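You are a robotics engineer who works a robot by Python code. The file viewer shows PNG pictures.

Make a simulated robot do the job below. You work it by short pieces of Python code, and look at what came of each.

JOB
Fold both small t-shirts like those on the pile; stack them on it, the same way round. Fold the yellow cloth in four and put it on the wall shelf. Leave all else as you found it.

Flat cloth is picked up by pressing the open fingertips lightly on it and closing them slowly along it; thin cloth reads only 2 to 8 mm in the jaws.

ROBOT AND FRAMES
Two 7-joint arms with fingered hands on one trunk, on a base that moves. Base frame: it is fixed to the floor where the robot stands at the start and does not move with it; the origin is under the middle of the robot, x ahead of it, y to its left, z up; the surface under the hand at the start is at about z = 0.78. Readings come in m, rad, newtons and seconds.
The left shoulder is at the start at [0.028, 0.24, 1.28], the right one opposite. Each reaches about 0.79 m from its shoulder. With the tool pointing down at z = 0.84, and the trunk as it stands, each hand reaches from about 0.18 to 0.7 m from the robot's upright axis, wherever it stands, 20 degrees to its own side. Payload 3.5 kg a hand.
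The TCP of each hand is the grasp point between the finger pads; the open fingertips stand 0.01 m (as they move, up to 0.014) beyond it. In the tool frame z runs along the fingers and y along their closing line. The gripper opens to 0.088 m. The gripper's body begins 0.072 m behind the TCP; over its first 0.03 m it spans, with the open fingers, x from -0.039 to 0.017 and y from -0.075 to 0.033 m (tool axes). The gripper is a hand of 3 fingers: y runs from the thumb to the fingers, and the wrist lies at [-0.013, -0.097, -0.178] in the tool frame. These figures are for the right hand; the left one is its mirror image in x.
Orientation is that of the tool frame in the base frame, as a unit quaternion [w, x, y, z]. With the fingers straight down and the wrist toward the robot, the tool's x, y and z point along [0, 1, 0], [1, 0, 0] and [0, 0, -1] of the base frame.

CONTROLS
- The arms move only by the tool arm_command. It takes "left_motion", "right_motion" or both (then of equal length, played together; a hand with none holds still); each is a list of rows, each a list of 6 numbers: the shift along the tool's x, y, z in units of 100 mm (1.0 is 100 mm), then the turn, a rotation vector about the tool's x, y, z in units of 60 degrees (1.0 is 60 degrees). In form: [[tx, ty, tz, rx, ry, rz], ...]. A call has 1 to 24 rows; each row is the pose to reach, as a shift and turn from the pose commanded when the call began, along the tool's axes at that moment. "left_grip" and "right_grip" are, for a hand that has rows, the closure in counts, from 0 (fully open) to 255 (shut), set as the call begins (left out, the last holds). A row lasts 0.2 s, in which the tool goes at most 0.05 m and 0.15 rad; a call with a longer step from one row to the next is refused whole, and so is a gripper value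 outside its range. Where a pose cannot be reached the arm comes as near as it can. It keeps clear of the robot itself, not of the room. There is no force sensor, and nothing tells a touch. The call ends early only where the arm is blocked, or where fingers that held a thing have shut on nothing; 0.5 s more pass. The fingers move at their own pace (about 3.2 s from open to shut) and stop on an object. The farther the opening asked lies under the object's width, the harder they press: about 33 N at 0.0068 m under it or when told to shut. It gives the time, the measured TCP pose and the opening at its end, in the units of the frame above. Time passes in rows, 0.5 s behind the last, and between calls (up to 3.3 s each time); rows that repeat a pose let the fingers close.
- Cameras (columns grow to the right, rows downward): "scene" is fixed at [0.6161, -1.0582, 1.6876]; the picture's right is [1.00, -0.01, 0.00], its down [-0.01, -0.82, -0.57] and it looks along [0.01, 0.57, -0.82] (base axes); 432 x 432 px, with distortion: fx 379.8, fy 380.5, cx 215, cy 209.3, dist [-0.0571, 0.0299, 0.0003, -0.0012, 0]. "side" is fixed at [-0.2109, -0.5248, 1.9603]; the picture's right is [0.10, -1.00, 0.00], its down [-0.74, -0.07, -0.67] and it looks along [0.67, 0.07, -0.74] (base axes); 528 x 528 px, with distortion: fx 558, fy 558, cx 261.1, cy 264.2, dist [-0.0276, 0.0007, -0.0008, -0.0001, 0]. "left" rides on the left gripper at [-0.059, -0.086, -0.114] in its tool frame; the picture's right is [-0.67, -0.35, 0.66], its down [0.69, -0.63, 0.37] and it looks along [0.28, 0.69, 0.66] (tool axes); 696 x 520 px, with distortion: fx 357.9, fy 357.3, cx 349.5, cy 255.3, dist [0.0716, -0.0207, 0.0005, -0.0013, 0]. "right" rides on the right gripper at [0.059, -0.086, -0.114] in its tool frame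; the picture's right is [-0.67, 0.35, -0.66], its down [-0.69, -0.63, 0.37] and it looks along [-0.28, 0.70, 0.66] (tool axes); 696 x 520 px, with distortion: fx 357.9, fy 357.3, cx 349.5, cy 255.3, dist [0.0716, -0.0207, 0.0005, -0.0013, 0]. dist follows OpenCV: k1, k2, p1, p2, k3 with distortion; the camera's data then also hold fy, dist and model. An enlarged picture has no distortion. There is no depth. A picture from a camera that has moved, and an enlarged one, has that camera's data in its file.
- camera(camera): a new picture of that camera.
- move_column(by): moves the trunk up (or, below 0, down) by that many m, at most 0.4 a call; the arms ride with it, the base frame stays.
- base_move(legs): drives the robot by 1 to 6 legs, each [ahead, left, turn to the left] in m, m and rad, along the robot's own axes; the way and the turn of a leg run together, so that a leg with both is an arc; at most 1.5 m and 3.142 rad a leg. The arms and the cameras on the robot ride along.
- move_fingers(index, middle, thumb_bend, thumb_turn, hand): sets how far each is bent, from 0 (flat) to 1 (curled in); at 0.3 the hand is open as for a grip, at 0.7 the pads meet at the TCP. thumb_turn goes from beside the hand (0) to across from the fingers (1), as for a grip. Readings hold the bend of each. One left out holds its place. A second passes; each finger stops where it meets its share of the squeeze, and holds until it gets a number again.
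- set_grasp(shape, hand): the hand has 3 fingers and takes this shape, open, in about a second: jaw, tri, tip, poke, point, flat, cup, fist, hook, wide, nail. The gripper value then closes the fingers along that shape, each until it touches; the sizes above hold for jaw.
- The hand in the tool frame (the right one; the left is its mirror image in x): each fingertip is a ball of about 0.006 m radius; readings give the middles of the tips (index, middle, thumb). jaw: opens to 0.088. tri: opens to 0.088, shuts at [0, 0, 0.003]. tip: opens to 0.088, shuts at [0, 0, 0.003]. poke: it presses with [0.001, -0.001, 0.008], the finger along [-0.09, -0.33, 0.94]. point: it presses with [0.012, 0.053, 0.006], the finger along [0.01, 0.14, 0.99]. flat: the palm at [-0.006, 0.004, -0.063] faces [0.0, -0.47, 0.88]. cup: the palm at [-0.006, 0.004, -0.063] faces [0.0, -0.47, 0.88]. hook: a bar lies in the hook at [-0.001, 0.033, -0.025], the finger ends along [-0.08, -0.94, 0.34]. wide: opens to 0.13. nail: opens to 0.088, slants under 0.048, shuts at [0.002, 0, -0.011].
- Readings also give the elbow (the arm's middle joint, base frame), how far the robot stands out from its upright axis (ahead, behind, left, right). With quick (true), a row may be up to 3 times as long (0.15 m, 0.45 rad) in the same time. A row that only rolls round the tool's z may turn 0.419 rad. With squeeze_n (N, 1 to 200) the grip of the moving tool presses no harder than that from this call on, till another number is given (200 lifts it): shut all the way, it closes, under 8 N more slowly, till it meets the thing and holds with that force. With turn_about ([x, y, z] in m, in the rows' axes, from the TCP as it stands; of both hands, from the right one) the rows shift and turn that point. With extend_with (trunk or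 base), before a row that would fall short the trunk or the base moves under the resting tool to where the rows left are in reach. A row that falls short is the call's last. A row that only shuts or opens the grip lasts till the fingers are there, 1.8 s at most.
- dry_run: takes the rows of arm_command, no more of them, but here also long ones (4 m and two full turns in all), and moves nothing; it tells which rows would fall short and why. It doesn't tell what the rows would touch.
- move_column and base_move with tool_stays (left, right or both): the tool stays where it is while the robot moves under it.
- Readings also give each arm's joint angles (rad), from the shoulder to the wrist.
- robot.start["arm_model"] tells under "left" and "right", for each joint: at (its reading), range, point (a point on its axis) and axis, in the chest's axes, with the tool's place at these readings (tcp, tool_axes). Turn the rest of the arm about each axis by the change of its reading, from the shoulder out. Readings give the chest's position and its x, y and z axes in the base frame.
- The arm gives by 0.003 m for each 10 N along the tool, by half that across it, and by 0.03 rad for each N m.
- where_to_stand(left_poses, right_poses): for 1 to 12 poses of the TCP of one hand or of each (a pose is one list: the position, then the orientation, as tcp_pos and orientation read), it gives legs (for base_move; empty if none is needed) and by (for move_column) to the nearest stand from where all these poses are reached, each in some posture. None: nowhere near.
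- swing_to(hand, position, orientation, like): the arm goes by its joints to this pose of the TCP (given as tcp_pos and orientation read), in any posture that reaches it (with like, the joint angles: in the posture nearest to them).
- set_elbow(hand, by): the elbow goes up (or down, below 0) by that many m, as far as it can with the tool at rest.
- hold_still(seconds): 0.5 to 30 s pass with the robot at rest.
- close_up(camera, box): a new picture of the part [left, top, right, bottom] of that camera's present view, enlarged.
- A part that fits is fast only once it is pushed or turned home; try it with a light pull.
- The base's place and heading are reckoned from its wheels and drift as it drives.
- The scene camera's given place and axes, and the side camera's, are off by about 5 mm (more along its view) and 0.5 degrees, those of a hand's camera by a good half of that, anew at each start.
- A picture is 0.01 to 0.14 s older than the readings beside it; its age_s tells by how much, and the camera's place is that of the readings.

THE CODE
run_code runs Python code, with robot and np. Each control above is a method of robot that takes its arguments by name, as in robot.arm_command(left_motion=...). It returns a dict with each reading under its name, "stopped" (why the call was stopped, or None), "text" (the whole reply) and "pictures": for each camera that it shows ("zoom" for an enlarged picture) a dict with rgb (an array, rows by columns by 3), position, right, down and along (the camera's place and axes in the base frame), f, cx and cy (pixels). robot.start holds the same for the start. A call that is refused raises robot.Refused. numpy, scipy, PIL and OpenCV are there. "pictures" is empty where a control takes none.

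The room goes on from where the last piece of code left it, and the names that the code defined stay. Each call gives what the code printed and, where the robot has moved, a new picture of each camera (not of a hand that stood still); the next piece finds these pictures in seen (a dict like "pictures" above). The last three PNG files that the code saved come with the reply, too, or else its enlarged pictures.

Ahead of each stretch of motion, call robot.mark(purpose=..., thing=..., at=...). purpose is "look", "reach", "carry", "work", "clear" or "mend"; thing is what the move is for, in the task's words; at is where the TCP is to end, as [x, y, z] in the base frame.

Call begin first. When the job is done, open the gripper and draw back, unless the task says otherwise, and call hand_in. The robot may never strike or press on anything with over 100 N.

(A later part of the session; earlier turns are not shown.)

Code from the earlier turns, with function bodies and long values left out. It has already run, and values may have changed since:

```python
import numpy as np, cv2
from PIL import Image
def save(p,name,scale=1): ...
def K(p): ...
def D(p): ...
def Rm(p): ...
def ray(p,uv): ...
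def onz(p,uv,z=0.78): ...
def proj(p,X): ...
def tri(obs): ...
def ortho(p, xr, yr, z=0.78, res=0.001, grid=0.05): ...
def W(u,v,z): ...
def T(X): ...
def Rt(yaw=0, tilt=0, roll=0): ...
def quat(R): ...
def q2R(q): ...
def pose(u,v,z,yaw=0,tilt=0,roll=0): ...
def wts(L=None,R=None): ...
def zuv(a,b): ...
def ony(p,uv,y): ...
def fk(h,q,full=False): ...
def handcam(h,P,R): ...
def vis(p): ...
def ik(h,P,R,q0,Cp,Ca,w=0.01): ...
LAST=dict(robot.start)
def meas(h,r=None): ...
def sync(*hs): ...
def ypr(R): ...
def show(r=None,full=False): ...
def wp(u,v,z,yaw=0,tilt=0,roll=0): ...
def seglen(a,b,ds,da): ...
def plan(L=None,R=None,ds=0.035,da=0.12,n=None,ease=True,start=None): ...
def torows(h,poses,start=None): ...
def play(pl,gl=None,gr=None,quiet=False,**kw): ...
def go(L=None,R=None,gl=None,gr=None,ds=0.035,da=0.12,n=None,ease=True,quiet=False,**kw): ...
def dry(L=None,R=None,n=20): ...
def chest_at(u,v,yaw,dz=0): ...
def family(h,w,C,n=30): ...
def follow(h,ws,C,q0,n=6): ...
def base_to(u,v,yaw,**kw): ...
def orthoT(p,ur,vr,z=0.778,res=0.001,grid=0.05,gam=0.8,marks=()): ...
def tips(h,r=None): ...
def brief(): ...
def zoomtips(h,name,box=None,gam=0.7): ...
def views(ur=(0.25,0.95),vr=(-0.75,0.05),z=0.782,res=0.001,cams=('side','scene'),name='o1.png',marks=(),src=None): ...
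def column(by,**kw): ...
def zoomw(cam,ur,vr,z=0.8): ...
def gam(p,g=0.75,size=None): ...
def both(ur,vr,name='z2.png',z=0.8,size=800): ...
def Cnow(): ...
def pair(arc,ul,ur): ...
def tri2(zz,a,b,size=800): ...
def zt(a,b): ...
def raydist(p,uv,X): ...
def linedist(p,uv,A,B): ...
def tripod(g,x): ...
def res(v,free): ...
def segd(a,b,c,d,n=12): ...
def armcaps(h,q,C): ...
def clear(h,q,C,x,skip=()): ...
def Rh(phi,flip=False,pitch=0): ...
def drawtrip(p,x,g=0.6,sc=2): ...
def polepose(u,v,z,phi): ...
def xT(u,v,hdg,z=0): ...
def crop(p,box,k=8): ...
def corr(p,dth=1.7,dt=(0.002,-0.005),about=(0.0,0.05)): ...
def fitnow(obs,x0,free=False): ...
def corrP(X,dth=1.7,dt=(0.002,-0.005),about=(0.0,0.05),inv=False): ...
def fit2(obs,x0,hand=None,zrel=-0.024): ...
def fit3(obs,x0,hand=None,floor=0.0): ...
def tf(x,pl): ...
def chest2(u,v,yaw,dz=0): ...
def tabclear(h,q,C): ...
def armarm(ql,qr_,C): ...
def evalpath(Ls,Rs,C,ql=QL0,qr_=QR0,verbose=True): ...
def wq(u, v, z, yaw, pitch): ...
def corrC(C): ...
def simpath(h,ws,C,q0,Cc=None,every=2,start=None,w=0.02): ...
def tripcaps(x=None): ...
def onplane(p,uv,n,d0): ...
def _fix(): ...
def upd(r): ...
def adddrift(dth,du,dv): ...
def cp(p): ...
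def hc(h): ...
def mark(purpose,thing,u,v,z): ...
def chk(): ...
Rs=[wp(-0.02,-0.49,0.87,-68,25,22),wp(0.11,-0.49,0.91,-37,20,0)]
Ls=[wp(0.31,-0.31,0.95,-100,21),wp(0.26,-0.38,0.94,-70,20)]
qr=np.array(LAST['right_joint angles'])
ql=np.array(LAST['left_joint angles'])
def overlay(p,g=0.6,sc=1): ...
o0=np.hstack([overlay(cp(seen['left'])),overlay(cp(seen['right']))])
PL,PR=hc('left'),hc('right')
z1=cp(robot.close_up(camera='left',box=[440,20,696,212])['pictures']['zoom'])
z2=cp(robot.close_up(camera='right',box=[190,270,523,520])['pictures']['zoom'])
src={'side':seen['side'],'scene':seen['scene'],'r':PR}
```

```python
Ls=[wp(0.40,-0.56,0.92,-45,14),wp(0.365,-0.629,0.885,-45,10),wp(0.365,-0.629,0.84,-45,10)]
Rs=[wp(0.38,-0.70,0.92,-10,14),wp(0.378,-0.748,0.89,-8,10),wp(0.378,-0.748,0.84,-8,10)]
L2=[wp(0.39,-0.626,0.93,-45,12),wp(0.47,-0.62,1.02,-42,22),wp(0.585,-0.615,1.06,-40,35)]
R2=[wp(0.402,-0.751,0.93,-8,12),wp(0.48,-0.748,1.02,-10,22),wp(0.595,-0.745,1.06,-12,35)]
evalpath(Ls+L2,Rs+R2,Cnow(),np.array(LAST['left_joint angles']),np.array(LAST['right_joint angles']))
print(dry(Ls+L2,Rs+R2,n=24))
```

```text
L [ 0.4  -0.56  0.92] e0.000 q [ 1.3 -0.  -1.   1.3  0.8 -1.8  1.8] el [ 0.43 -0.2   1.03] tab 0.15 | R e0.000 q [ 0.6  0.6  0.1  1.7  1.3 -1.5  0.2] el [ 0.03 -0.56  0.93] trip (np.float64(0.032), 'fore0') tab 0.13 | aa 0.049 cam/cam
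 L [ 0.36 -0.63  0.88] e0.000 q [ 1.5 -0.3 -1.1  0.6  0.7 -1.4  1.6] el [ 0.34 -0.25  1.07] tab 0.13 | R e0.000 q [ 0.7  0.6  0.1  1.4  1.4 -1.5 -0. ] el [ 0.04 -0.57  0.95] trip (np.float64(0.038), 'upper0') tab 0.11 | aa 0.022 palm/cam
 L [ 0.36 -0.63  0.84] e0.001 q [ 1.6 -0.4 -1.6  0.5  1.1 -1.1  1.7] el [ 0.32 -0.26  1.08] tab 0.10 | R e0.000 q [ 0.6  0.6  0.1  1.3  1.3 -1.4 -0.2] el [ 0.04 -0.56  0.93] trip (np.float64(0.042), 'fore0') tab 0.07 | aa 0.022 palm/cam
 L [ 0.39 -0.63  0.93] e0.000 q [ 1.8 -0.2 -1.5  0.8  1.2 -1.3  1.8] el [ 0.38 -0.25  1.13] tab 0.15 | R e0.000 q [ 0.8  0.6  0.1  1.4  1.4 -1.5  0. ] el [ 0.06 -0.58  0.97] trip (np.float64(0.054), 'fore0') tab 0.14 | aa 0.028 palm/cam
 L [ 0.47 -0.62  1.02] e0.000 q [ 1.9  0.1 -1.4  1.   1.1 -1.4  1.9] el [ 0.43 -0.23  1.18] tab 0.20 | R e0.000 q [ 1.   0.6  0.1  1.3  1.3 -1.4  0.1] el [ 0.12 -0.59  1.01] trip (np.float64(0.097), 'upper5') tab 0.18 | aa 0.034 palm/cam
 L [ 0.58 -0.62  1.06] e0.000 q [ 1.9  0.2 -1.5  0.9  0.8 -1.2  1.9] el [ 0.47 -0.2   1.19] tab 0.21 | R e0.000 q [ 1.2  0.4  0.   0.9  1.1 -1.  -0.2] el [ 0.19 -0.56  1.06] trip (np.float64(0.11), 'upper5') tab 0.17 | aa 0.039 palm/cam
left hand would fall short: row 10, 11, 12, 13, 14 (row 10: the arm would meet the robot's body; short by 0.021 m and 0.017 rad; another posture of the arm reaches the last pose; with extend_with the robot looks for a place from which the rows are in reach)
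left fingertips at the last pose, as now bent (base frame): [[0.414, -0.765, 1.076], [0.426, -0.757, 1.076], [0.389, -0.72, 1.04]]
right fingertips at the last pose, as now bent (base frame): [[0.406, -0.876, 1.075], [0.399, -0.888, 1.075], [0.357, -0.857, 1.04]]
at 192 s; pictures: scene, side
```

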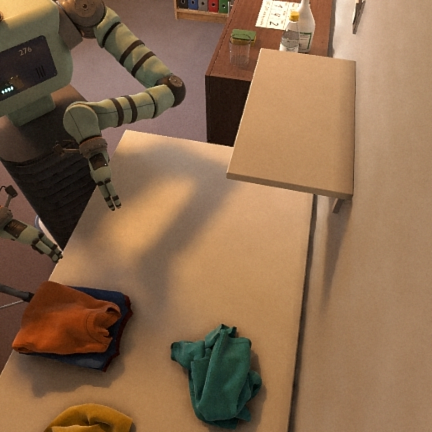

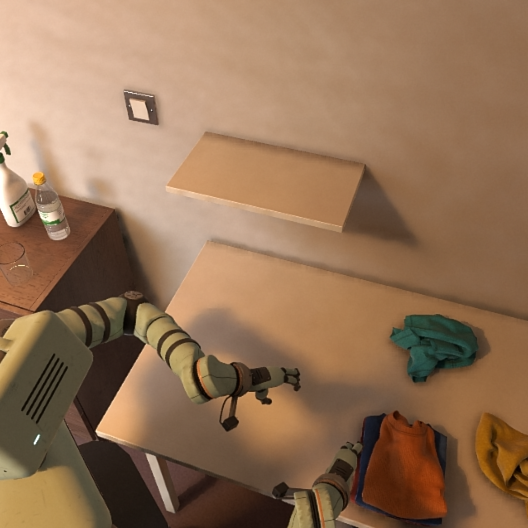

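```python
for yl,tl,yr,tr in [(-60,15,-15,12),(-70,15,-20,12),(-70,20,-15,15),(-80,15,-20,12)]:
    Ls=[wp(0.40,-0.56,0.92,yl,tl),wp(0.372,-0.625,0.885,yl,tl),wp(0.372,-0.625,0.84,yl,tl)]
    Rs=[wp(0.39,-0.70,0.92,yr,tr),wp(0.378,-0.748,0.89,yr,tr),wp(0.378,-0.748,0.84,yr,tr)]
    L2=[wp(0.395,-0.622,0.93,yl,tl),wp(0.475,-0.617,1.02,yl+8,22),wp(0.585,-0.612,1.06,yl+15,35)]
    R2=[wp(0.402,-0.751,0.93,yr,tr),wp(0.48,-0.748,1.02,yr,22),wp(0.595,-0.745,1.06,yr,35)]
    print(yl,tl,yr,tr, dry(Ls+L2,Rs+R2,n=24).split('left fingertips')[0])
    evalpath(Ls+L2,Rs+R2,Cnow(),np.array(LAST['left_joint angles']),np.array(LAST['right_joint angles']))
for f_ in family('right',meas('right'),Cnow(),40)[:16:2]: print('   ',f_.round(2),clear('right',f_[:7],Cnow(),None))
```

```text
-60 15 -15 12 every row is in reach

 L [ 0.4  -0.56  0.92] e0.000 q [ 1.3  0.1 -1.1  1.4  0.8 -1.5  1.5] el [ 0.46 -0.17  1.03] tab 0.16 | R e0.000 q [ 0.6  0.6  0.1  1.7  1.2 -1.6  0.3] el [ 0.04 -0.56  0.93] trip (np.float64(0.039), 'fore0') tab 0.13 | aa 0.045 palm/cam
 L [ 0.37 -0.62  0.88] e0.000 q [ 1.4 -0.2 -1.2  1.   0.7 -1.2  1.5] el [ 0.4  -0.22  1.05] tab 0.12 | R e0.000 q [ 0.6  0.6  0.1  1.5  1.2 -1.4  0.1] el [ 0.04 -0.56  0.94] trip (np.float64(0.035), 'upper0') tab 0.10 | aa 0.023 palm/cam
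 L [ 0.37 -0.62  0.84] e0.000 q [ 1.4 -0.2 -1.2  0.8  0.6 -1.1  1.5] el [ 0.38 -0.22  1.03] tab 0.09 | R e0.000 q [ 0.6  0.5  0.1  1.4  1.2 -1.3 -0. ] el [ 0.03 -0.55  0.92] trip (np.float64(0.04), 'upper0') tab 0.06 | aa 0.022 palm/cam
 L [ 0.4  -0.62  0.93] e0.000 q [ 1.5 -0.1 -1.1  1.   0.8 -1.3  1.4] el [ 0.42 -0.22  1.07] tab 0.14 | R e0.000 q [ 0.7  0.6  0.1  1.5  1.3 -1.5  0.2] el [ 0.06 -0.58  0.96] trip (np.float64(0.051), 'upper0') tab 0.13 | aa 0.025 palm/cam
 L [ 0.48 -0.62  1.02] e0.000 q [ 1.6  0.1 -1.   1.1  0.8 -1.4  1.5] el [ 0.45 -0.21  1.1 ] tab 0.20 | R e0.000 q [ 1.   0.6  0.1  1.3  1.2 -1.4  0.2] el [ 0.12 -0.58  1.  ] trip (np.float64(0.099), 'upper5') tab 0.18 | aa 0.034 palm/cam
 L [ 0.58 -0.61  1.06] e0.000 q [ 1.6  0.2 -1.   1.   0.5 -1.2  1.5] el [ 0.48 -0.19  1.12] tab 0.21 | R e0.000 q [ 1.2  0.4  0.   0.9  1.  -0.9 -0.1] el [ 0.19 -0.56  1.05] trip (np.float64(0.11), 'upper5') tab 0.17 | aa 0.038 palm/cam
-70 15 -20 12 every row is in reach

 L [ 0.4  -0.56  0.92] e0.000 q [ 1.3  0.2 -1.1  1.5  0.8 -1.3  1.3] el [ 0.48 -0.16  1.03] tab 0.17 | R e0.000 q [ 0.6  0.6  0.1  1.7  1.1 -1.6  0.4] el [ 0.04 -0.55  0.93] trip (np.float64(0.041), 'upper0') tab 0.12 | aa 0.039 palm/cam
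 L [ 0.37 -0.62  0.88] e0.000 q [ 1.4 -0.1 -1.1  1.   0.7 -1.1  1.2] el [ 0.41 -0.21  1.05] tab 0.11 | R e0.000 q [ 0.6  0.6  0.1  1.5  1.1 -1.4  0.2] el [ 0.03 -0.56  0.93] trip (np.float64(0.036), 'fore0') tab 0.10 | aa 0.016 palm/cam
 L [ 0.37 -0.62  0.84] e0.000 q [ 1.4 -0.1 -1.2  0.9  0.6 -1.   1.2] el [ 0.4  -0.21  1.03] tab 0.09 | R e0.000 q [ 0.6  0.5  0.1  1.5  1.1 -1.3  0.1] el [ 0.03 -0.54  0.92] trip (np.float64(0.041), 'fore0') tab 0.06 | aa 0.016 palm/cam
 L [ 0.4  -0.62  0.93] e0.000 q [ 1.5 -0.  -1.1  1.1  0.8 -1.2  1.2] el [ 0.43 -0.21  1.07] tab 0.14 | R e0.000 q [ 0.7  0.6  0.1  1.5  1.2 -1.5  0.3] el [ 0.06 -0.57  0.96] trip (np.float64(0.051), 'upper0') tab 0.13 | aa 0.019 palm/cam
 L [ 0.48 -0.62  1.02] e0.000 q [ 1.6  0.1 -1.   1.1  0.8 -1.2  1.3] el [ 0.47 -0.19  1.1 ] tab 0.21 | R e0.000 q [ 1.   0.6  0.1  1.4  1.1 -1.4  0.3] el [ 0.12 -0.58  1.  ] trip (np.float64(0.101), 'upper5') tab 0.18 | aa 0.028 palm/cam
 L [ 0.58 -0.61  1.06] e0.000 q [ 1.5  0.2 -1.   1.1  0.6 -1.   1.3] el [ 0.5  -0.17  1.11] tab 0.21 | R e0.000 q [ 1.2  0.4 -0.   1.   0.9 -0.9  0.1] el [ 0.19 -0.56  1.04] trip (np.float64(0.111), 'upper5') tab 0.17 | aa 0.033 fing/cam
-70 20 -15 15 every row is in reach

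 L [ 0.4  -0.56  0.92] e0.000 q [ 1.3  0.2 -1.1  1.5  0.7 -1.3  1.4] el [ 0.48 -0.15  1.03] tab 0.16 | R e0.000 q [ 0.6  0.6  0.1  1.7  1.2 -1.5  0.3] el [ 0.03 -0.55  0.93] trip (np.float64(0.037), 'fore0') tab 0.12 | aa 0.055 palm/cam
 L [ 0.37 -0.62  0.88] e0.000 q [ 1.4 -0.1 -1.2  1.1  0.6 -1.1  1.4] el [ 0.42 -0.21  1.04] tab 0.11 | R e0.000 q [ 0.6  0.6  0.2  1.5  1.2 -1.4  0.1] el [ 0.03 -0.56  0.93] trip (np.float64(0.033), 'upper0') tab 0.10 | aa 0.032 palm/cam
 L [ 0.37 -0.62  0.84] e0.000 q [ 1.3 -0.1 -1.2  1.   0.5 -0.9  1.4] el [ 0.41 -0.2   1.02] tab 0.09 | R e0.000 q [ 0.5  0.5  0.1  1.4  1.2 -1.3 -0.1] el [ 0.03 -0.54  0.92] trip (np.float64(0.039), 'fore0') tab 0.06 | aa 0.031 palm/cam
 L [ 0.4  -0.62  0.93] e0.000 q [ 1.4  0.  -1.1  1.2  0.7 -1.1  1.3] el [ 0.44 -0.2   1.06] tab 0.14 | R e0.000 q [ 0.7  0.6  0.1  1.5  1.2 -1.5  0.1] el [ 0.05 -0.57  0.95] trip (np.float64(0.046), 'upper0') tab 0.13 | aa 0.035 palm/cam
 L [ 0.48 -0.62  1.02] e0.000 q [ 1.6  0.1 -1.   1.1  0.8 -1.2  1.3] el [ 0.47 -0.19  1.11] tab 0.21 | R e0.000 q [ 1.   0.6  0.1  1.3  1.2 -1.4  0.2] el [ 0.12 -0.58  1.  ] trip (np.float64(0.099), 'upper5') tab 0.18 | aa 0.040 palm/cam
 L [ 0.58 -0.61  1.06] e0.000 q [ 1.6  0.3 -1.   1.1  0.6 -1.   1.3] el [ 0.5  -0.17  1.11] tab 0.21 | R e0.000 q [ 1.2  0.4  0.   0.9  1.  -0.9 -0.1] el [ 0.19 -0.56  1.05] trip (np.float64(0.11), 'upper5') tab 0.17 | aa 0.045 fing/cam
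-80 15 -20 12 every row is in reach

 L [ 0.4  -0.56  0.92] e0.000 q [ 1.3  0.2 -1.1  1.5  0.9 -1.2  1.1] el [ 0.49 -0.15  1.04] tab 0.17 | R e0.000 q [ 0.6  0.6  0.1  1.7  1.1 -1.6  0.4] el [ 0.04 -0.55  0.93] trip (np.float64(0.041), 'upper0') tab 0.12 | aa 0.042 palm/cam
 L [ 0.37 -0.62  0.88] e0.000 q [ 1.4 -0.  -1.1  1.   0.8 -0.9  1. ] el [ 0.43 -0.21  1.04] tab 0.11 | R e0.000 q [ 0.6  0.6  0.1  1.5  1.1 -1.4  0.2] el [ 0.03 -0.56  0.93] trip (np.float64(0.036), 'fore0') tab 0.10 | aa 0.020 palm/cam
 L [ 0.37 -0.62  0.84] e0.000 q [ 1.3 -0.1 -1.2  0.9  0.7 -0.8  0.9] el [ 0.41 -0.21  1.03] tab 0.09 | R e0.000 q [ 0.6  0.5  0.1  1.5  1.1 -1.3  0.1] el [ 0.03 -0.54  0.92] trip (np.float64(0.041), 'fore0') tab 0.06 | aa 0.019 palm/cam
 L [ 0.4  -0.62  0.93] e0.000 q [ 1.5  0.  -1.1  1.1  0.9 -1.   0.9] el [ 0.45 -0.2   1.07] tab 0.15 | R e0.000 q [ 0.7  0.6  0.1  1.5  1.2 -1.5  0.3] el [ 0.06 -0.57  0.96] trip (np.float64(0.051), 'upper0') tab 0.13 | aa 0.022 palm/cam
 L [ 0.48 -0.62  1.02] e0.000 q [ 1.5  0.2 -1.   1.2  0.9 -1.1  1. ] el [ 0.48 -0.18  1.1 ] tab 0.21 | R e0.000 q [ 1.   0.6  0.1  1.4  1.1 -1.4  0.3] el [ 0.12 -0.58  1.  ] trip (np.float64(0.101), 'upper5') tab 0.18 | aa 0.034 palm/cam
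 L [ 0.58 -0.61  1.06] e0.000 q [ 1.5  0.3 -0.9  1.1  0.7 -0.8  1. ] el [ 0.51 -0.16  1.1 ] tab 0.19 | R e0.000 q [ 1.2  0.4 -0.   1.   0.9 -0.9  0.1] el [ 0.19 -0.56  1.04] trip (np.float64(0.111), 'upper5') tab 0.17 | aa 0.038 fing/cam
    [ 0.41 -0.02  0.22  2.15  0.89 -1.77  0.19  0.08 -0.39  0.86  0.36] (np.float64(0.125), 'upper5')
    [ 0.37  0.37 -0.03  2.15  0.93 -1.55  0.48  0.01 -0.48  0.87  0.37] (np.float64(0.081), 'fore0')
    [ 0.38  0.47 -0.08  2.15  0.93 -1.49  0.55 -0.   -0.5   0.88  0.37] (np.float64(0.061), 'upper0')
    [ 0.57 -0.4   0.55  2.16  2.68  1.92  1.75  0.16 -0.32  0.89  0.  ] (np.float64(0.124), 'upper5')
    [ 0.44  0.8  -0.31  2.15  0.89 -1.27  0.81 -0.03 -0.57  0.94  0.36] (np.float64(0.006), 'fore0')
    [ 0.49  0.92 -0.41  2.16  0.86 -1.19  0.91 -0.04 -0.59  0.97  0.36] (np.float64(-0.009), 'fore0')
    [ 1.77  1.3  -2.08  2.18  0.19 -0.78  2.16  0.03 -0.64  1.23  0.34] (np.float64(-0.008), 'upper5')
    [ 1.86  1.27 -2.2   2.18  2.86  0.79 -1.28  0.05 -0.64  1.24  0.  ] (np.float64(0.001), 'upper5')
at 192 s; pictures: scene, side
```

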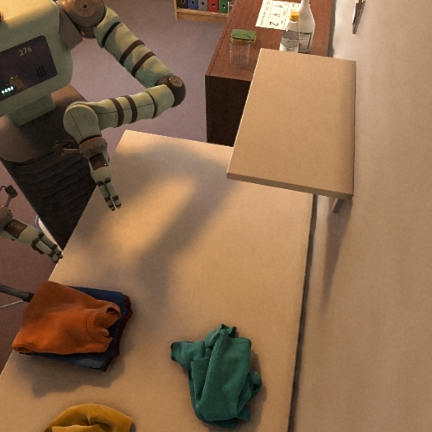

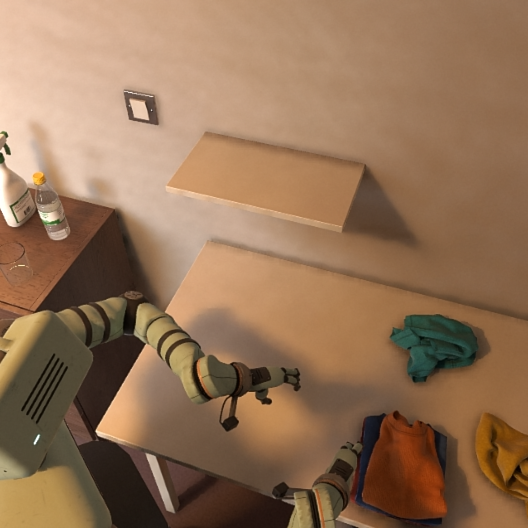

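```python
mark('mend','orange t-shirt',0.378,-0.748,0.89)
r=upd(robot.set_elbow(hand='right',by=-0.025)); sync(); show(); chk()
yl,tl,yr,tr=-60,14,-14,12
Ls=[wp(0.40,-0.56,0.92,yl,tl),wp(0.369,-0.625,0.89,yl,tl)]
Rs=[wp(0.39,-0.70,0.92,yr,tr),wp(0.378,-0.746,0.895,yr,tr)]
evalpath(Ls,Rs,Cnow(),np.array(LAST['left_joint angles']),np.array(LAST['right_joint angles']))
if LAST['right_joint angles'][1]<0.25:
    r=go(Ls,Rs); chk(); print(tips('left').round(3),tips('right').round(3))
```

```text
t 193.1 stopped: None
  left uvz [ 0.4812 -0.4097  0.9396] ypr [-47.7  20.    0.3] w 0.0486 cmd-meas [0. 0. 0.] elbow [ 0.52 -0.05  1.  ] q [1.08, 0.51, -0.99, 2.06, 0.78, -1.91, 1.8]
  right uvz [ 0.3846 -0.569   0.9093] ypr [-14.2  20.   -0.1] w 0.05 cmd-meas [0. 0. 0.] elbow [ 0.05 -0.42  0.86] q [0.39, 0.12, 0.12, 2.15, 0.91, -1.7, 0.3]
  base [ 0.077 -0.114] -35.5 chest [ 0.091 -0.122  1.146] out [0.56, 0.26, 0.38, 0.32] trunk [-0.222, 0.232]
trip R (np.float64(0.126), 'upper5') L (np.float64(0.441), 'cam5') tab 0.158 0.156 aa (np.float64(0.09460847700499), 'cam/cam')
 L [ 0.4  -0.56  0.92] e0.000 q [ 1.3  0.1 -1.1  1.4  0.8 -1.5  1.5] el [ 0.46 -0.17  1.03] tab 0.16 | R e0.000 q [ 0.7  0.4  0.3  1.7  1.1 -1.8  0.2] el [ 0.08 -0.52  0.91] trip (np.float64(0.087), 'fore0') tab 0.13 | aa 0.047 palm/cam
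 L [ 0.37 -0.62  0.89] e0.000 q [ 1.4 -0.2 -1.1  0.9  0.7 -1.3  1.5] el [ 0.39 -0.22  1.05] tab 0.12 | R e0.000 q [ 0.7  0.4  0.4  1.5  1.2 -1.7  0. ] el [ 0.08 -0.53  0.92] trip (np.float64(0.072), 'fore6') tab 0.11 | aa 0.021 palm/cam
t 195.8 stopped: None
  left uvz [ 0.3684 -0.6263  0.8899] ypr [-60.1  14.    0.1] w 0.0486 cmd-meas [0.0006 0.0013 0.0001] elbow [ 0.4  -0.23  1.07] q [1.52, -0.11, -1.26, 0.98, 0.79, -1.23, 1.55]
  right uvz [ 0.3769 -0.7472  0.8945] ypr [-14.3  11.8  -0. ] w 0.05 cmd-meas [0.0011 0.0012 0.0005] elbow [ 0.06 -0.54  0.92] q [0.66, 0.45, 0.3, 1.53, 1.18, -1.62, 0.05]
  base [ 0.077 -0.114] -35.5 chest [ 0.09  -0.125  1.145] out [0.67, 0.26, 0.31, 0.46] trunk [-0.222, 0.232]
trip R (np.float64(0.064), 'upper0') L (np.float64(0.259), 'palm6') tab 0.123 0.111 aa (np.float64(0.020768194120094376), 'palm/cam')
[[ 0.379 -0.655  0.895]
 [ 0.391 -0.649  0.895]
 [ 0.354 -0.6    0.88 ]] [[ 0.408 -0.75   0.898]
 [ 0.404 -0.763  0.898]
 [ 0.347 -0.74   0.886]]
at 196 s; pictures: scene, right, left, side
```

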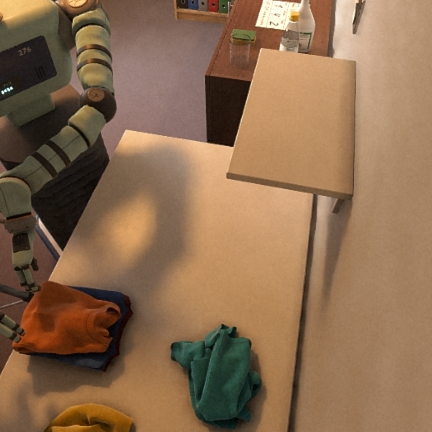

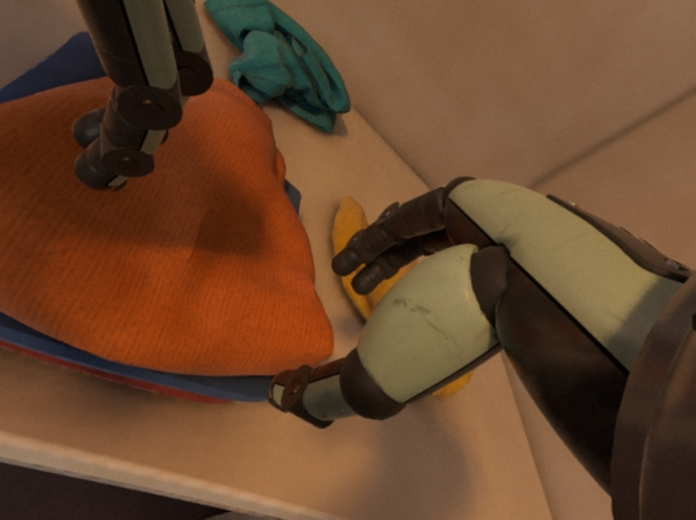

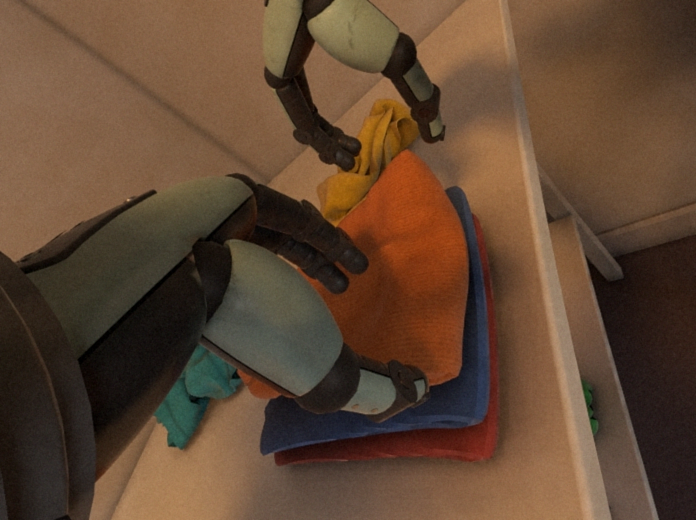

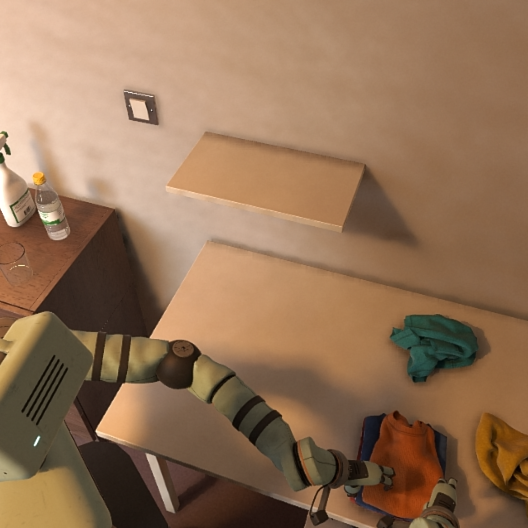

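```python
PL,PR=cp(seen['left']),cp(seen['right'])
print([T(tri([(PL,np.array(a,float)),(PR,np.array(b,float))])[0]).round(3) for a,b in [((408,151),(331,345)),((456,187),(270,395))]])
def land(p,pts,g=0.6):
    im=gam(p,g).copy()
    for X in pts:
        if (W(*X)-p['position'])@p['along']>0.02:
            q=proj(p,np.array([W(*X)]))[0]; cv2.circle(im,(int(round(q[0])),int(round(q[1]))),4,(0,255,0),1)
    return im
pts=[]
for h in ('left','right'):
    tp=tips(h); pts+=[(tp[0][0],tp[0][1],0.865),(tp[1][0],tp[1][1],0.865),(tp[2][0],tp[2][1],0.85),(tp[2][0],tp[2][1],0.83)]
Image.fromarray(np.hstack([land(PL,pts),land(PR,pts)])).save('h.png')
print(T(onz(PL,(458,378),0.845)).round(3),T(onz(PL,(485,420),0.822)).round(3))
```

```text
[array([ 0.376, -0.762,  0.875]), array([ 0.371, -0.767,  0.824])]
[ 0.352 -0.617  0.845] [ 0.354 -0.607  0.822]
at 196 s; pictures: h.png
```

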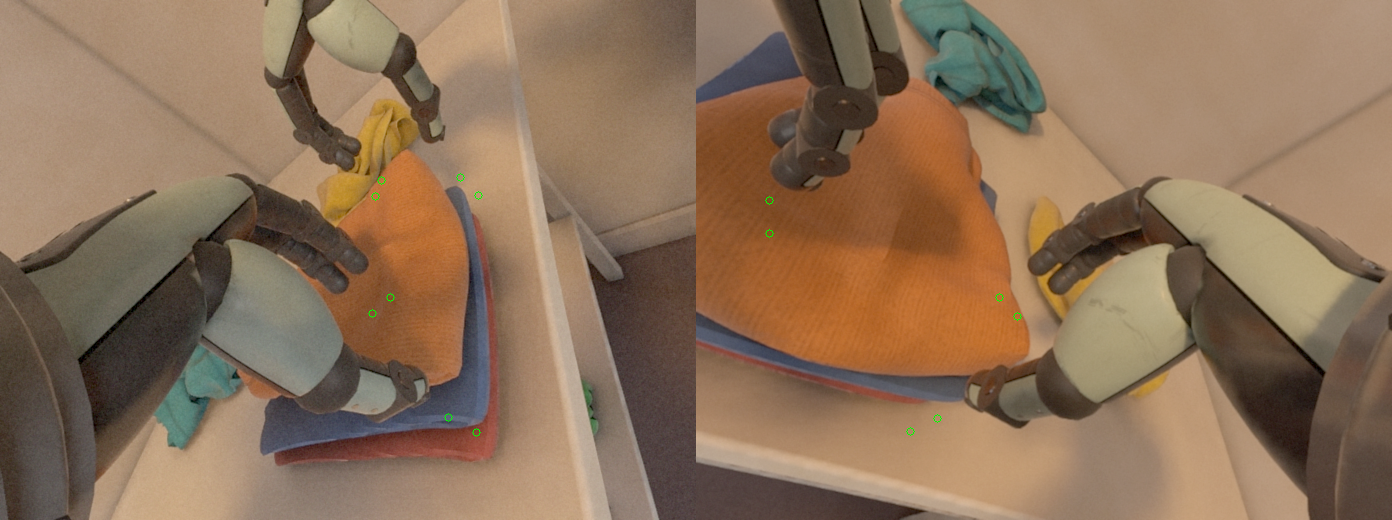

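```python
Ls=[wp(0.369,-0.628,0.865,yl,tl),wp(0.369,-0.628,0.841,yl,tl)]
Rs=[wp(0.383,-0.741,0.868,yr,tr),wp(0.383,-0.741,0.841,yr,tr)]
d_=dry(Ls,Rs,n=4); print(d_)
if d_.startswith('every'):
    mark('mend','orange t-shirt',0.383,-0.741,0.841)
    r=go(Ls,Rs,ds=0.018); chk(); brief()
    PL,PR=hc('left'),hc('right')
    Image.fromarray(np.hstack([gam(PL,0.55),gam(PR,0.55)])).save('h.png')
```

```text
every row is in reach
left fingertips at the last pose, as now bent (base frame): [[0.194, -0.728, 0.846], [0.207, -0.724, 0.846], [0.183, -0.667, 0.831]]
right fingertips at the last pose, as now bent (base frame): [[0.204, -0.82, 0.845], [0.197, -0.832, 0.845], [0.148, -0.794, 0.833]]
t 197.8 stopped: None
  left uvz [ 0.3688 -0.6289  0.8413] ypr [-60.1  14.    0.1] w 0.0486 cmd-meas [ 0.0002  0.0009 -0.0003] elbow [ 0.39 -0.23  1.07] q [1.54, -0.17, -1.45, 0.84, 0.79, -1.05, 1.61]
  right uvz [ 0.3831 -0.7411  0.8413] ypr [-14.3  11.8  -0. ] w 0.05 cmd-meas [-0.0001  0.0001 -0.0003] elbow [ 0.06 -0.52  0.91] q [0.6, 0.39, 0.28, 1.46, 1.1, -1.46, -0.08]
  base [ 0.077 -0.114] -35.5 chest [ 0.09  -0.125  1.145] out [0.67, 0.26, 0.32, 0.44] trunk [-0.222, 0.232]
trip R (np.float64(0.071), 'fore0') L (np.float64(0.256), 'cam0') tab 0.090 0.062 aa (np.float64(0.009305545671317854), 'palm/cam')
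l z 0.8413 d 0.0003 w 0.0486 tips [[0.0305, 0.0027], [0.031, 0.003], [-0.0318, 0.0018]] | r z 0.8413 d 0.0003 w 0.0500 tips [[0.0311, 0.0034], [0.0301, 0.0028], [-0.0315, 0.0025]]
at 199 s; pictures: scene, right, left, side, h.png
```

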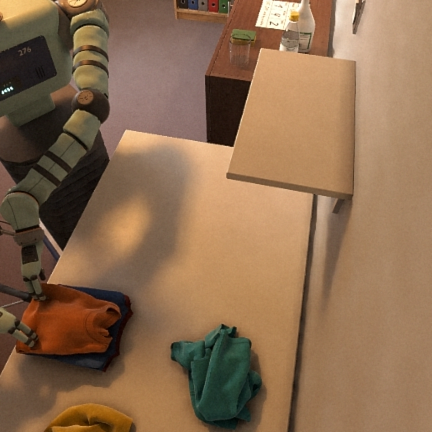

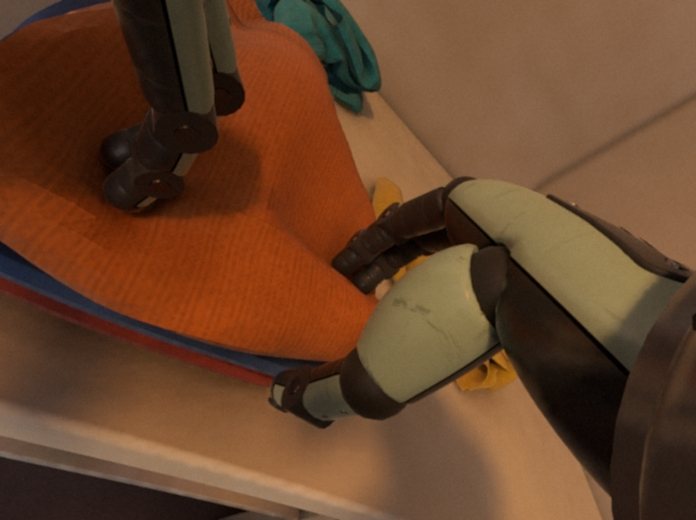

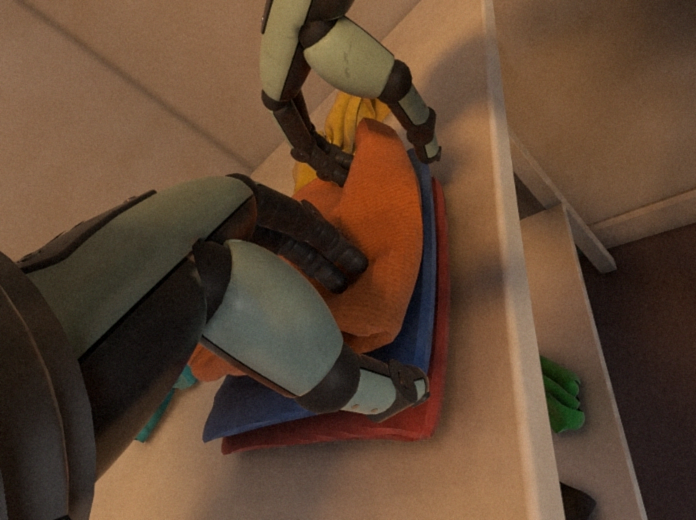

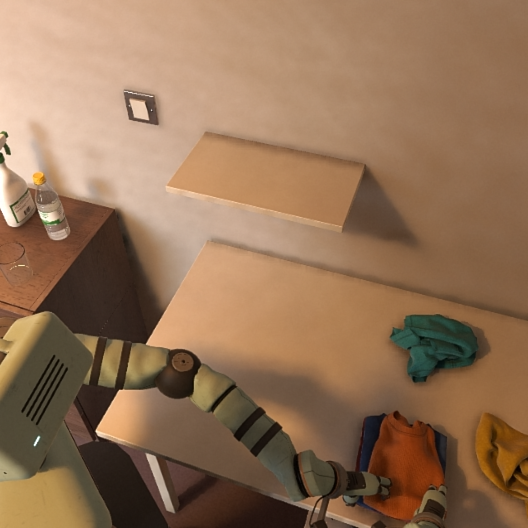

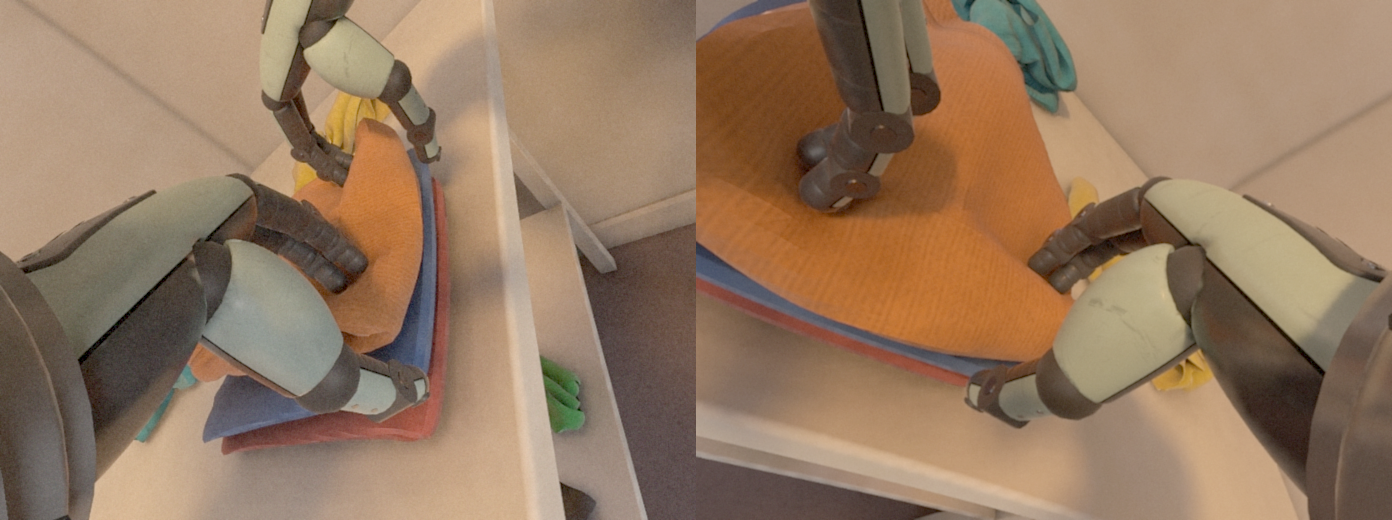

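```python
r=go([wp(0.369,-0.628,0.840,yl,tl)],[wp(0.384,-0.741,0.840,yr,tr)],gl=255,gr=255,n=9,quiet=True); brief()
L2=[wp(0.378,-0.625,0.89,yl,tl),wp(0.41,-0.621,0.95,yl+4,18)]
R2=[wp(0.392,-0.744,0.89,yr,tr),wp(0.422,-0.747,0.95,yr,17)]
mark('mend','orange t-shirt',0.422,-0.747,0.95)
r=go(L2,R2,ds=0.025); chk()
zz=both((0.3,0.62),(-0.85,-0.55),z=0.88)
```

```text
l z 0.8419 d 0.0019 w 0.0000 tips [[-0.0008, 0.0033], [0.002, 0.0033], [-0.0081, 0.0023]] | r z 0.8416 d 0.0016 w 0.0000 tips [[0.0026, 0.0048], [0.0045, 0.004], [-0.0117, 0.0023]]
t 208.8 stopped: None
  left uvz [ 0.4099 -0.6223  0.951 ] ypr [-56.  18.   0.] w 0.0 cmd-meas [ 0.0001  0.0013 -0.001 ] elbow [ 0.43 -0.22  1.15] q [1.77, 0.04, -1.47, 1.1, 0.99, -1.22, 1.76]
  right uvz [ 0.4228 -0.7459  0.9512] ypr [-14.1  16.9   0.1] w 0.0 cmd-meas [-0.0008 -0.0011 -0.0012] elbow [ 0.1  -0.55  0.95] q [0.79, 0.44, 0.29, 1.49, 1.15, -1.61, 0.08]
  base [ 0.077 -0.114] -35.5 chest [ 0.091 -0.125  1.145] out [0.68, 0.26, 0.31, 0.44] trunk [-0.222, 0.232]
trip R (np.float64(0.093), 'fore0') L (np.float64(0.271), 'cam6') tab 0.154 0.145 aa (np.float64(0.02274473518807938), 'palm/cam')
at 209 s; pictures: scene, right, left, side, z2.png
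```

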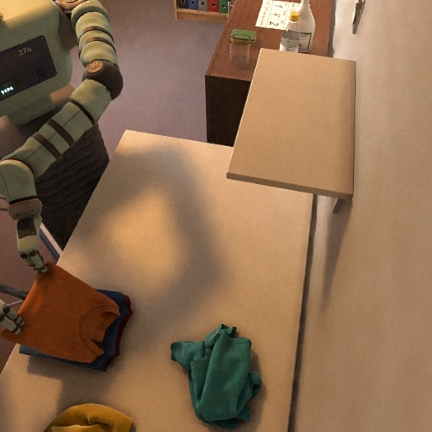

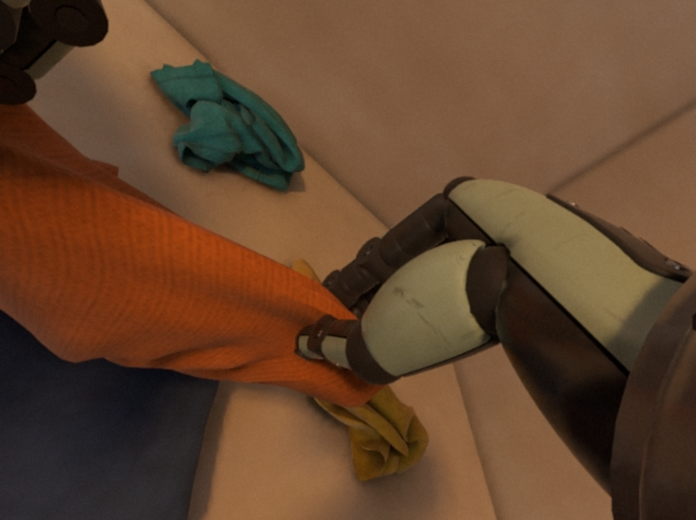

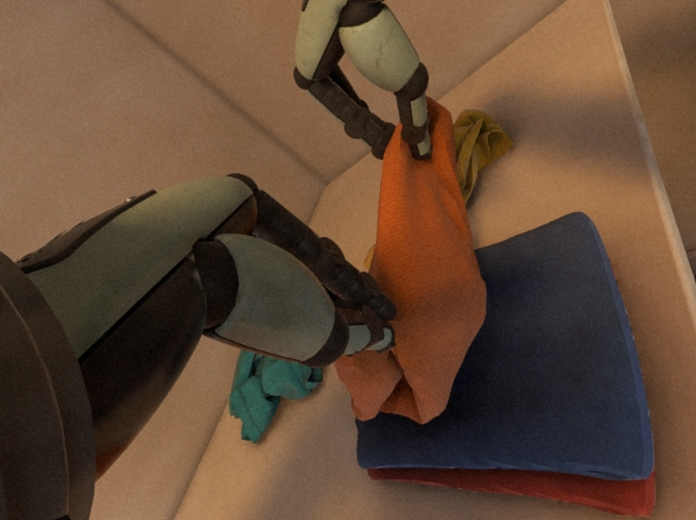

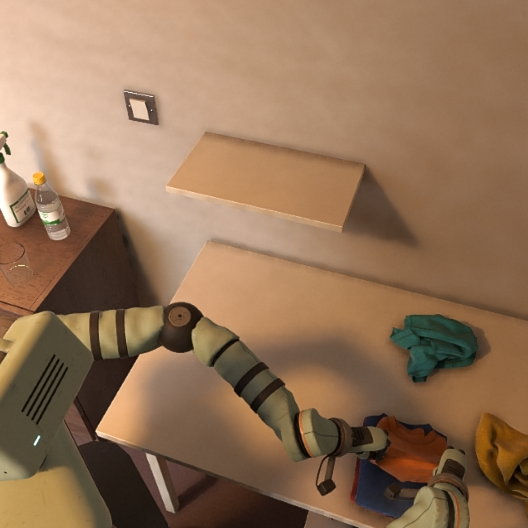

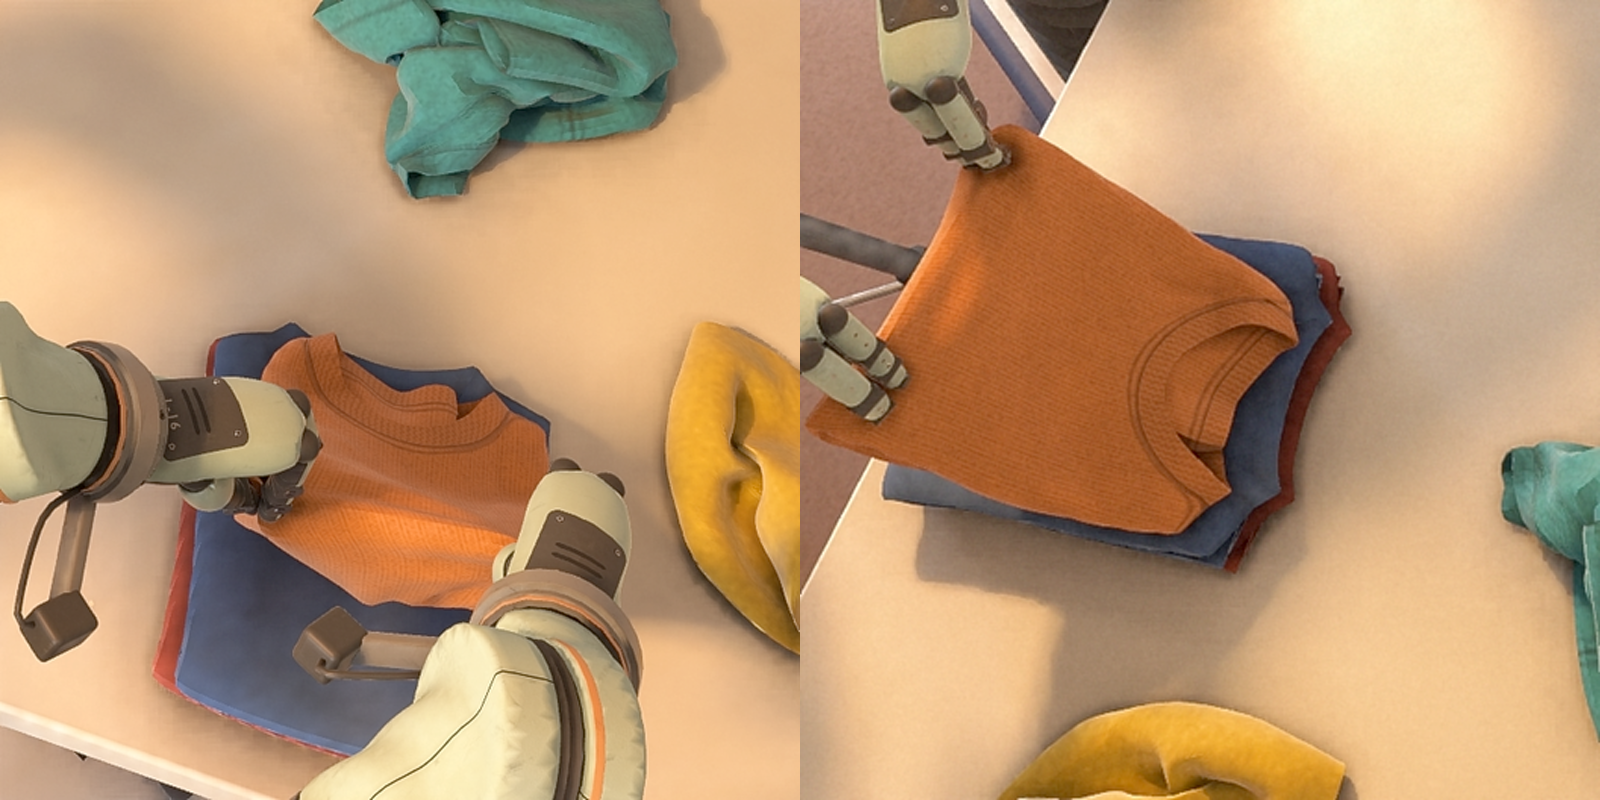

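```python
L2=[wp(0.455,-0.619,1.01,-52,22),wp(0.52,-0.616,1.045,-48,28)]
R2=[wp(0.465,-0.747,1.01,yr,21),wp(0.53,-0.745,1.045,yr,28)]
mark('mend','orange t-shirt',0.53,-0.745,1.045)
r=go(L2,R2,ds=0.03); chk()
zz=both((0.35,0.68),(-0.85,-0.55),z=0.92)
```

```text
t 210.8 stopped: None
  left uvz [ 0.5195 -0.6174  1.0458] ypr [-48.3  28.2   0. ] w 0.0 cmd-meas [ 0.0005  0.0014 -0.0008] elbow [ 0.47 -0.2   1.18] q [1.84, 0.22, -1.43, 1.11, 0.93, -1.22, 1.76]
  right uvz [ 0.5303 -0.7444  1.0454] ypr [-14.1  27.7  -0.1] w 0.0 cmd-meas [-0.0003 -0.0006 -0.0004] elbow [ 0.17 -0.56  1.01] q [1.09, 0.4, 0.22, 1.22, 1.01, -1.36, 0.02]
  base [ 0.077 -0.114] -35.5 chest [ 0.092 -0.125  1.145] out [0.76, 0.26, 0.3, 0.38] trunk [-0.222, 0.232]
trip R (np.float64(0.112), 'upper5') L (np.float64(0.332), 'cam6') tab 0.216 0.160 aa (np.float64(0.030803199134916533), 'palm/cam')
at 212 s; pictures: scene, right, left, side, z2.png
```

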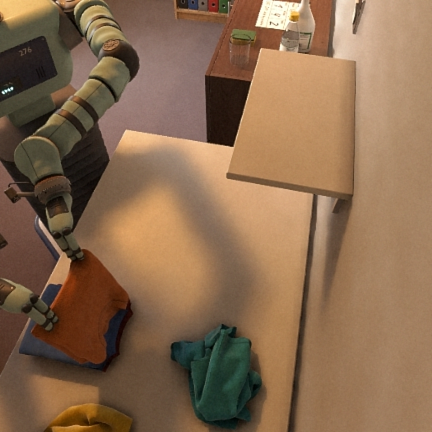

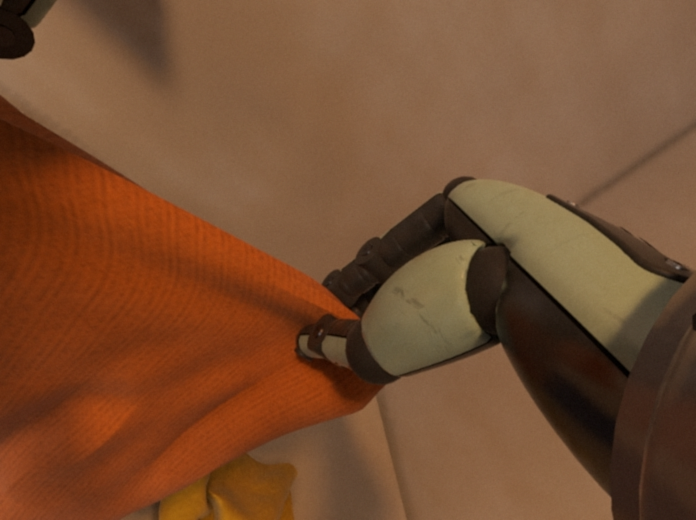

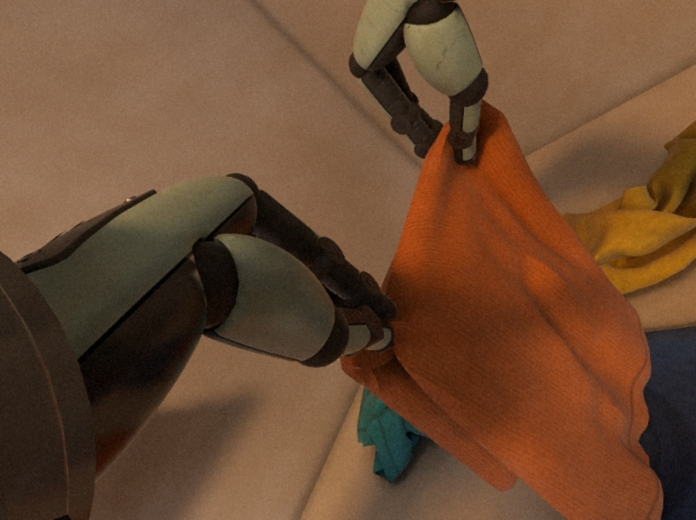

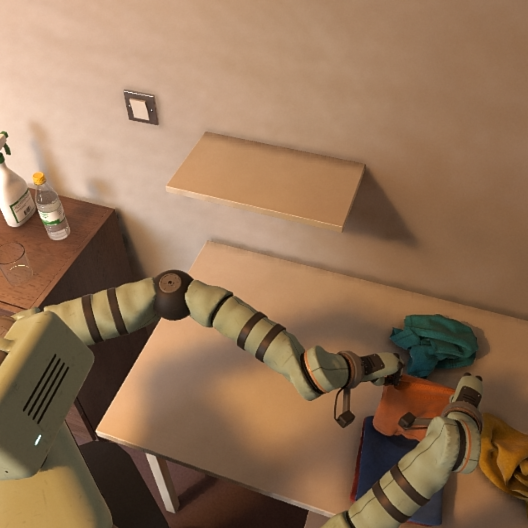

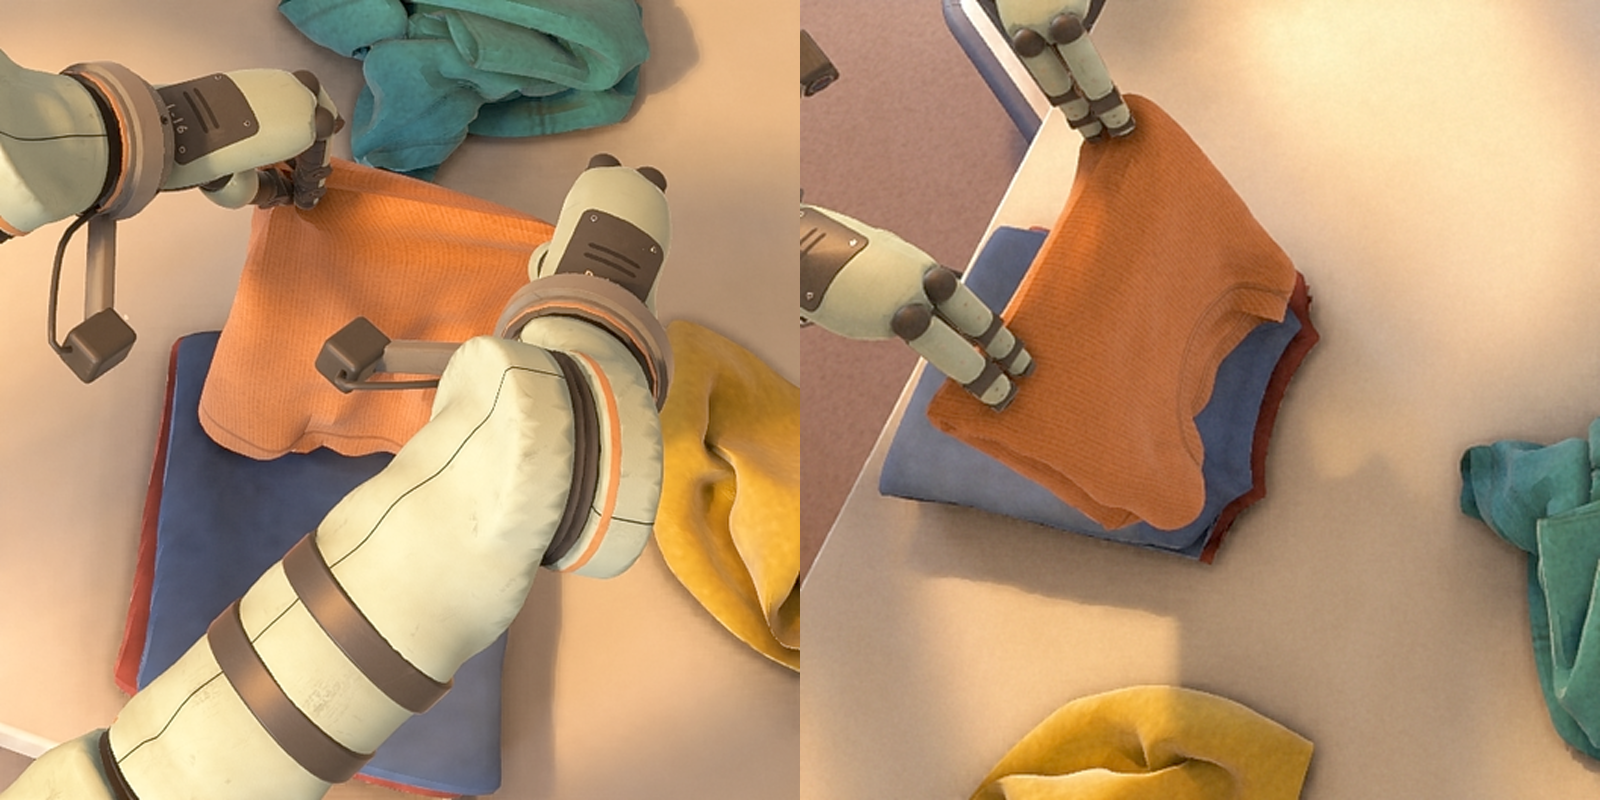

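```python
L2=[wp(0.575,-0.615,1.05,-48,34),wp(0.615,-0.614,1.04,-48,40),wp(0.615,-0.614,1.012,-48,40)]
R2=[wp(0.585,-0.744,1.05,yr,34),wp(0.625,-0.743,1.04,yr,40),wp(0.625,-0.743,1.012,yr,40)]
d_=dry(L2,R2,n=8); print(d_)
if d_.startswith('every'):
    mark('mend','orange t-shirt',0.625,-0.743,1.012)
    r=go(L2,R2,ds=0.022); chk()
    zz=both((0.4,0.72),(-0.85,-0.55),z=0.9)
```

```text
every row is in reach
left fingertips at the last pose, as now bent (base frame): [[0.428, -0.75, 1.01], [0.442, -0.748, 1.01], [0.432, -0.744, 1.005]]
right fingertips at the last pose, as now bent (base frame): [[0.415, -0.872, 1.011], [0.409, -0.885, 1.011], [0.403, -0.87, 1.003]]
t 215.8 stopped: None
  left uvz [ 0.6144 -0.6158  1.0136] ypr [-48.2  40.1   0.1] w 0.0 cmd-meas [ 0.0006  0.0018 -0.0016] elbow [ 0.49 -0.18  1.14] q [1.7, 0.26, -1.5, 0.96, 0.47, -0.92, 1.88]
  right uvz [ 0.6268 -0.7431  1.0127] ypr [-14.2  39.8  -0. ] w 0.0 cmd-meas [-0.0018  0.0001 -0.0007] elbow [ 0.21 -0.53  1.04] q [1.24, 0.3, 0.19, 0.73, 1.0, -0.73, -0.49]
  base [ 0.077 -0.114] -35.5 chest [ 0.092 -0.124  1.146] out [0.84, 0.26, 0.3, 0.33] trunk [-0.222, 0.232]
trip R (np.float64(0.117), 'upper5') L (np.float64(0.399), 'cam6') tab 0.160 0.137 aa (np.float64(0.04100302245062589), 'fing/cam')
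at 217 s; pictures: scene, right, left, side, z2.png
```

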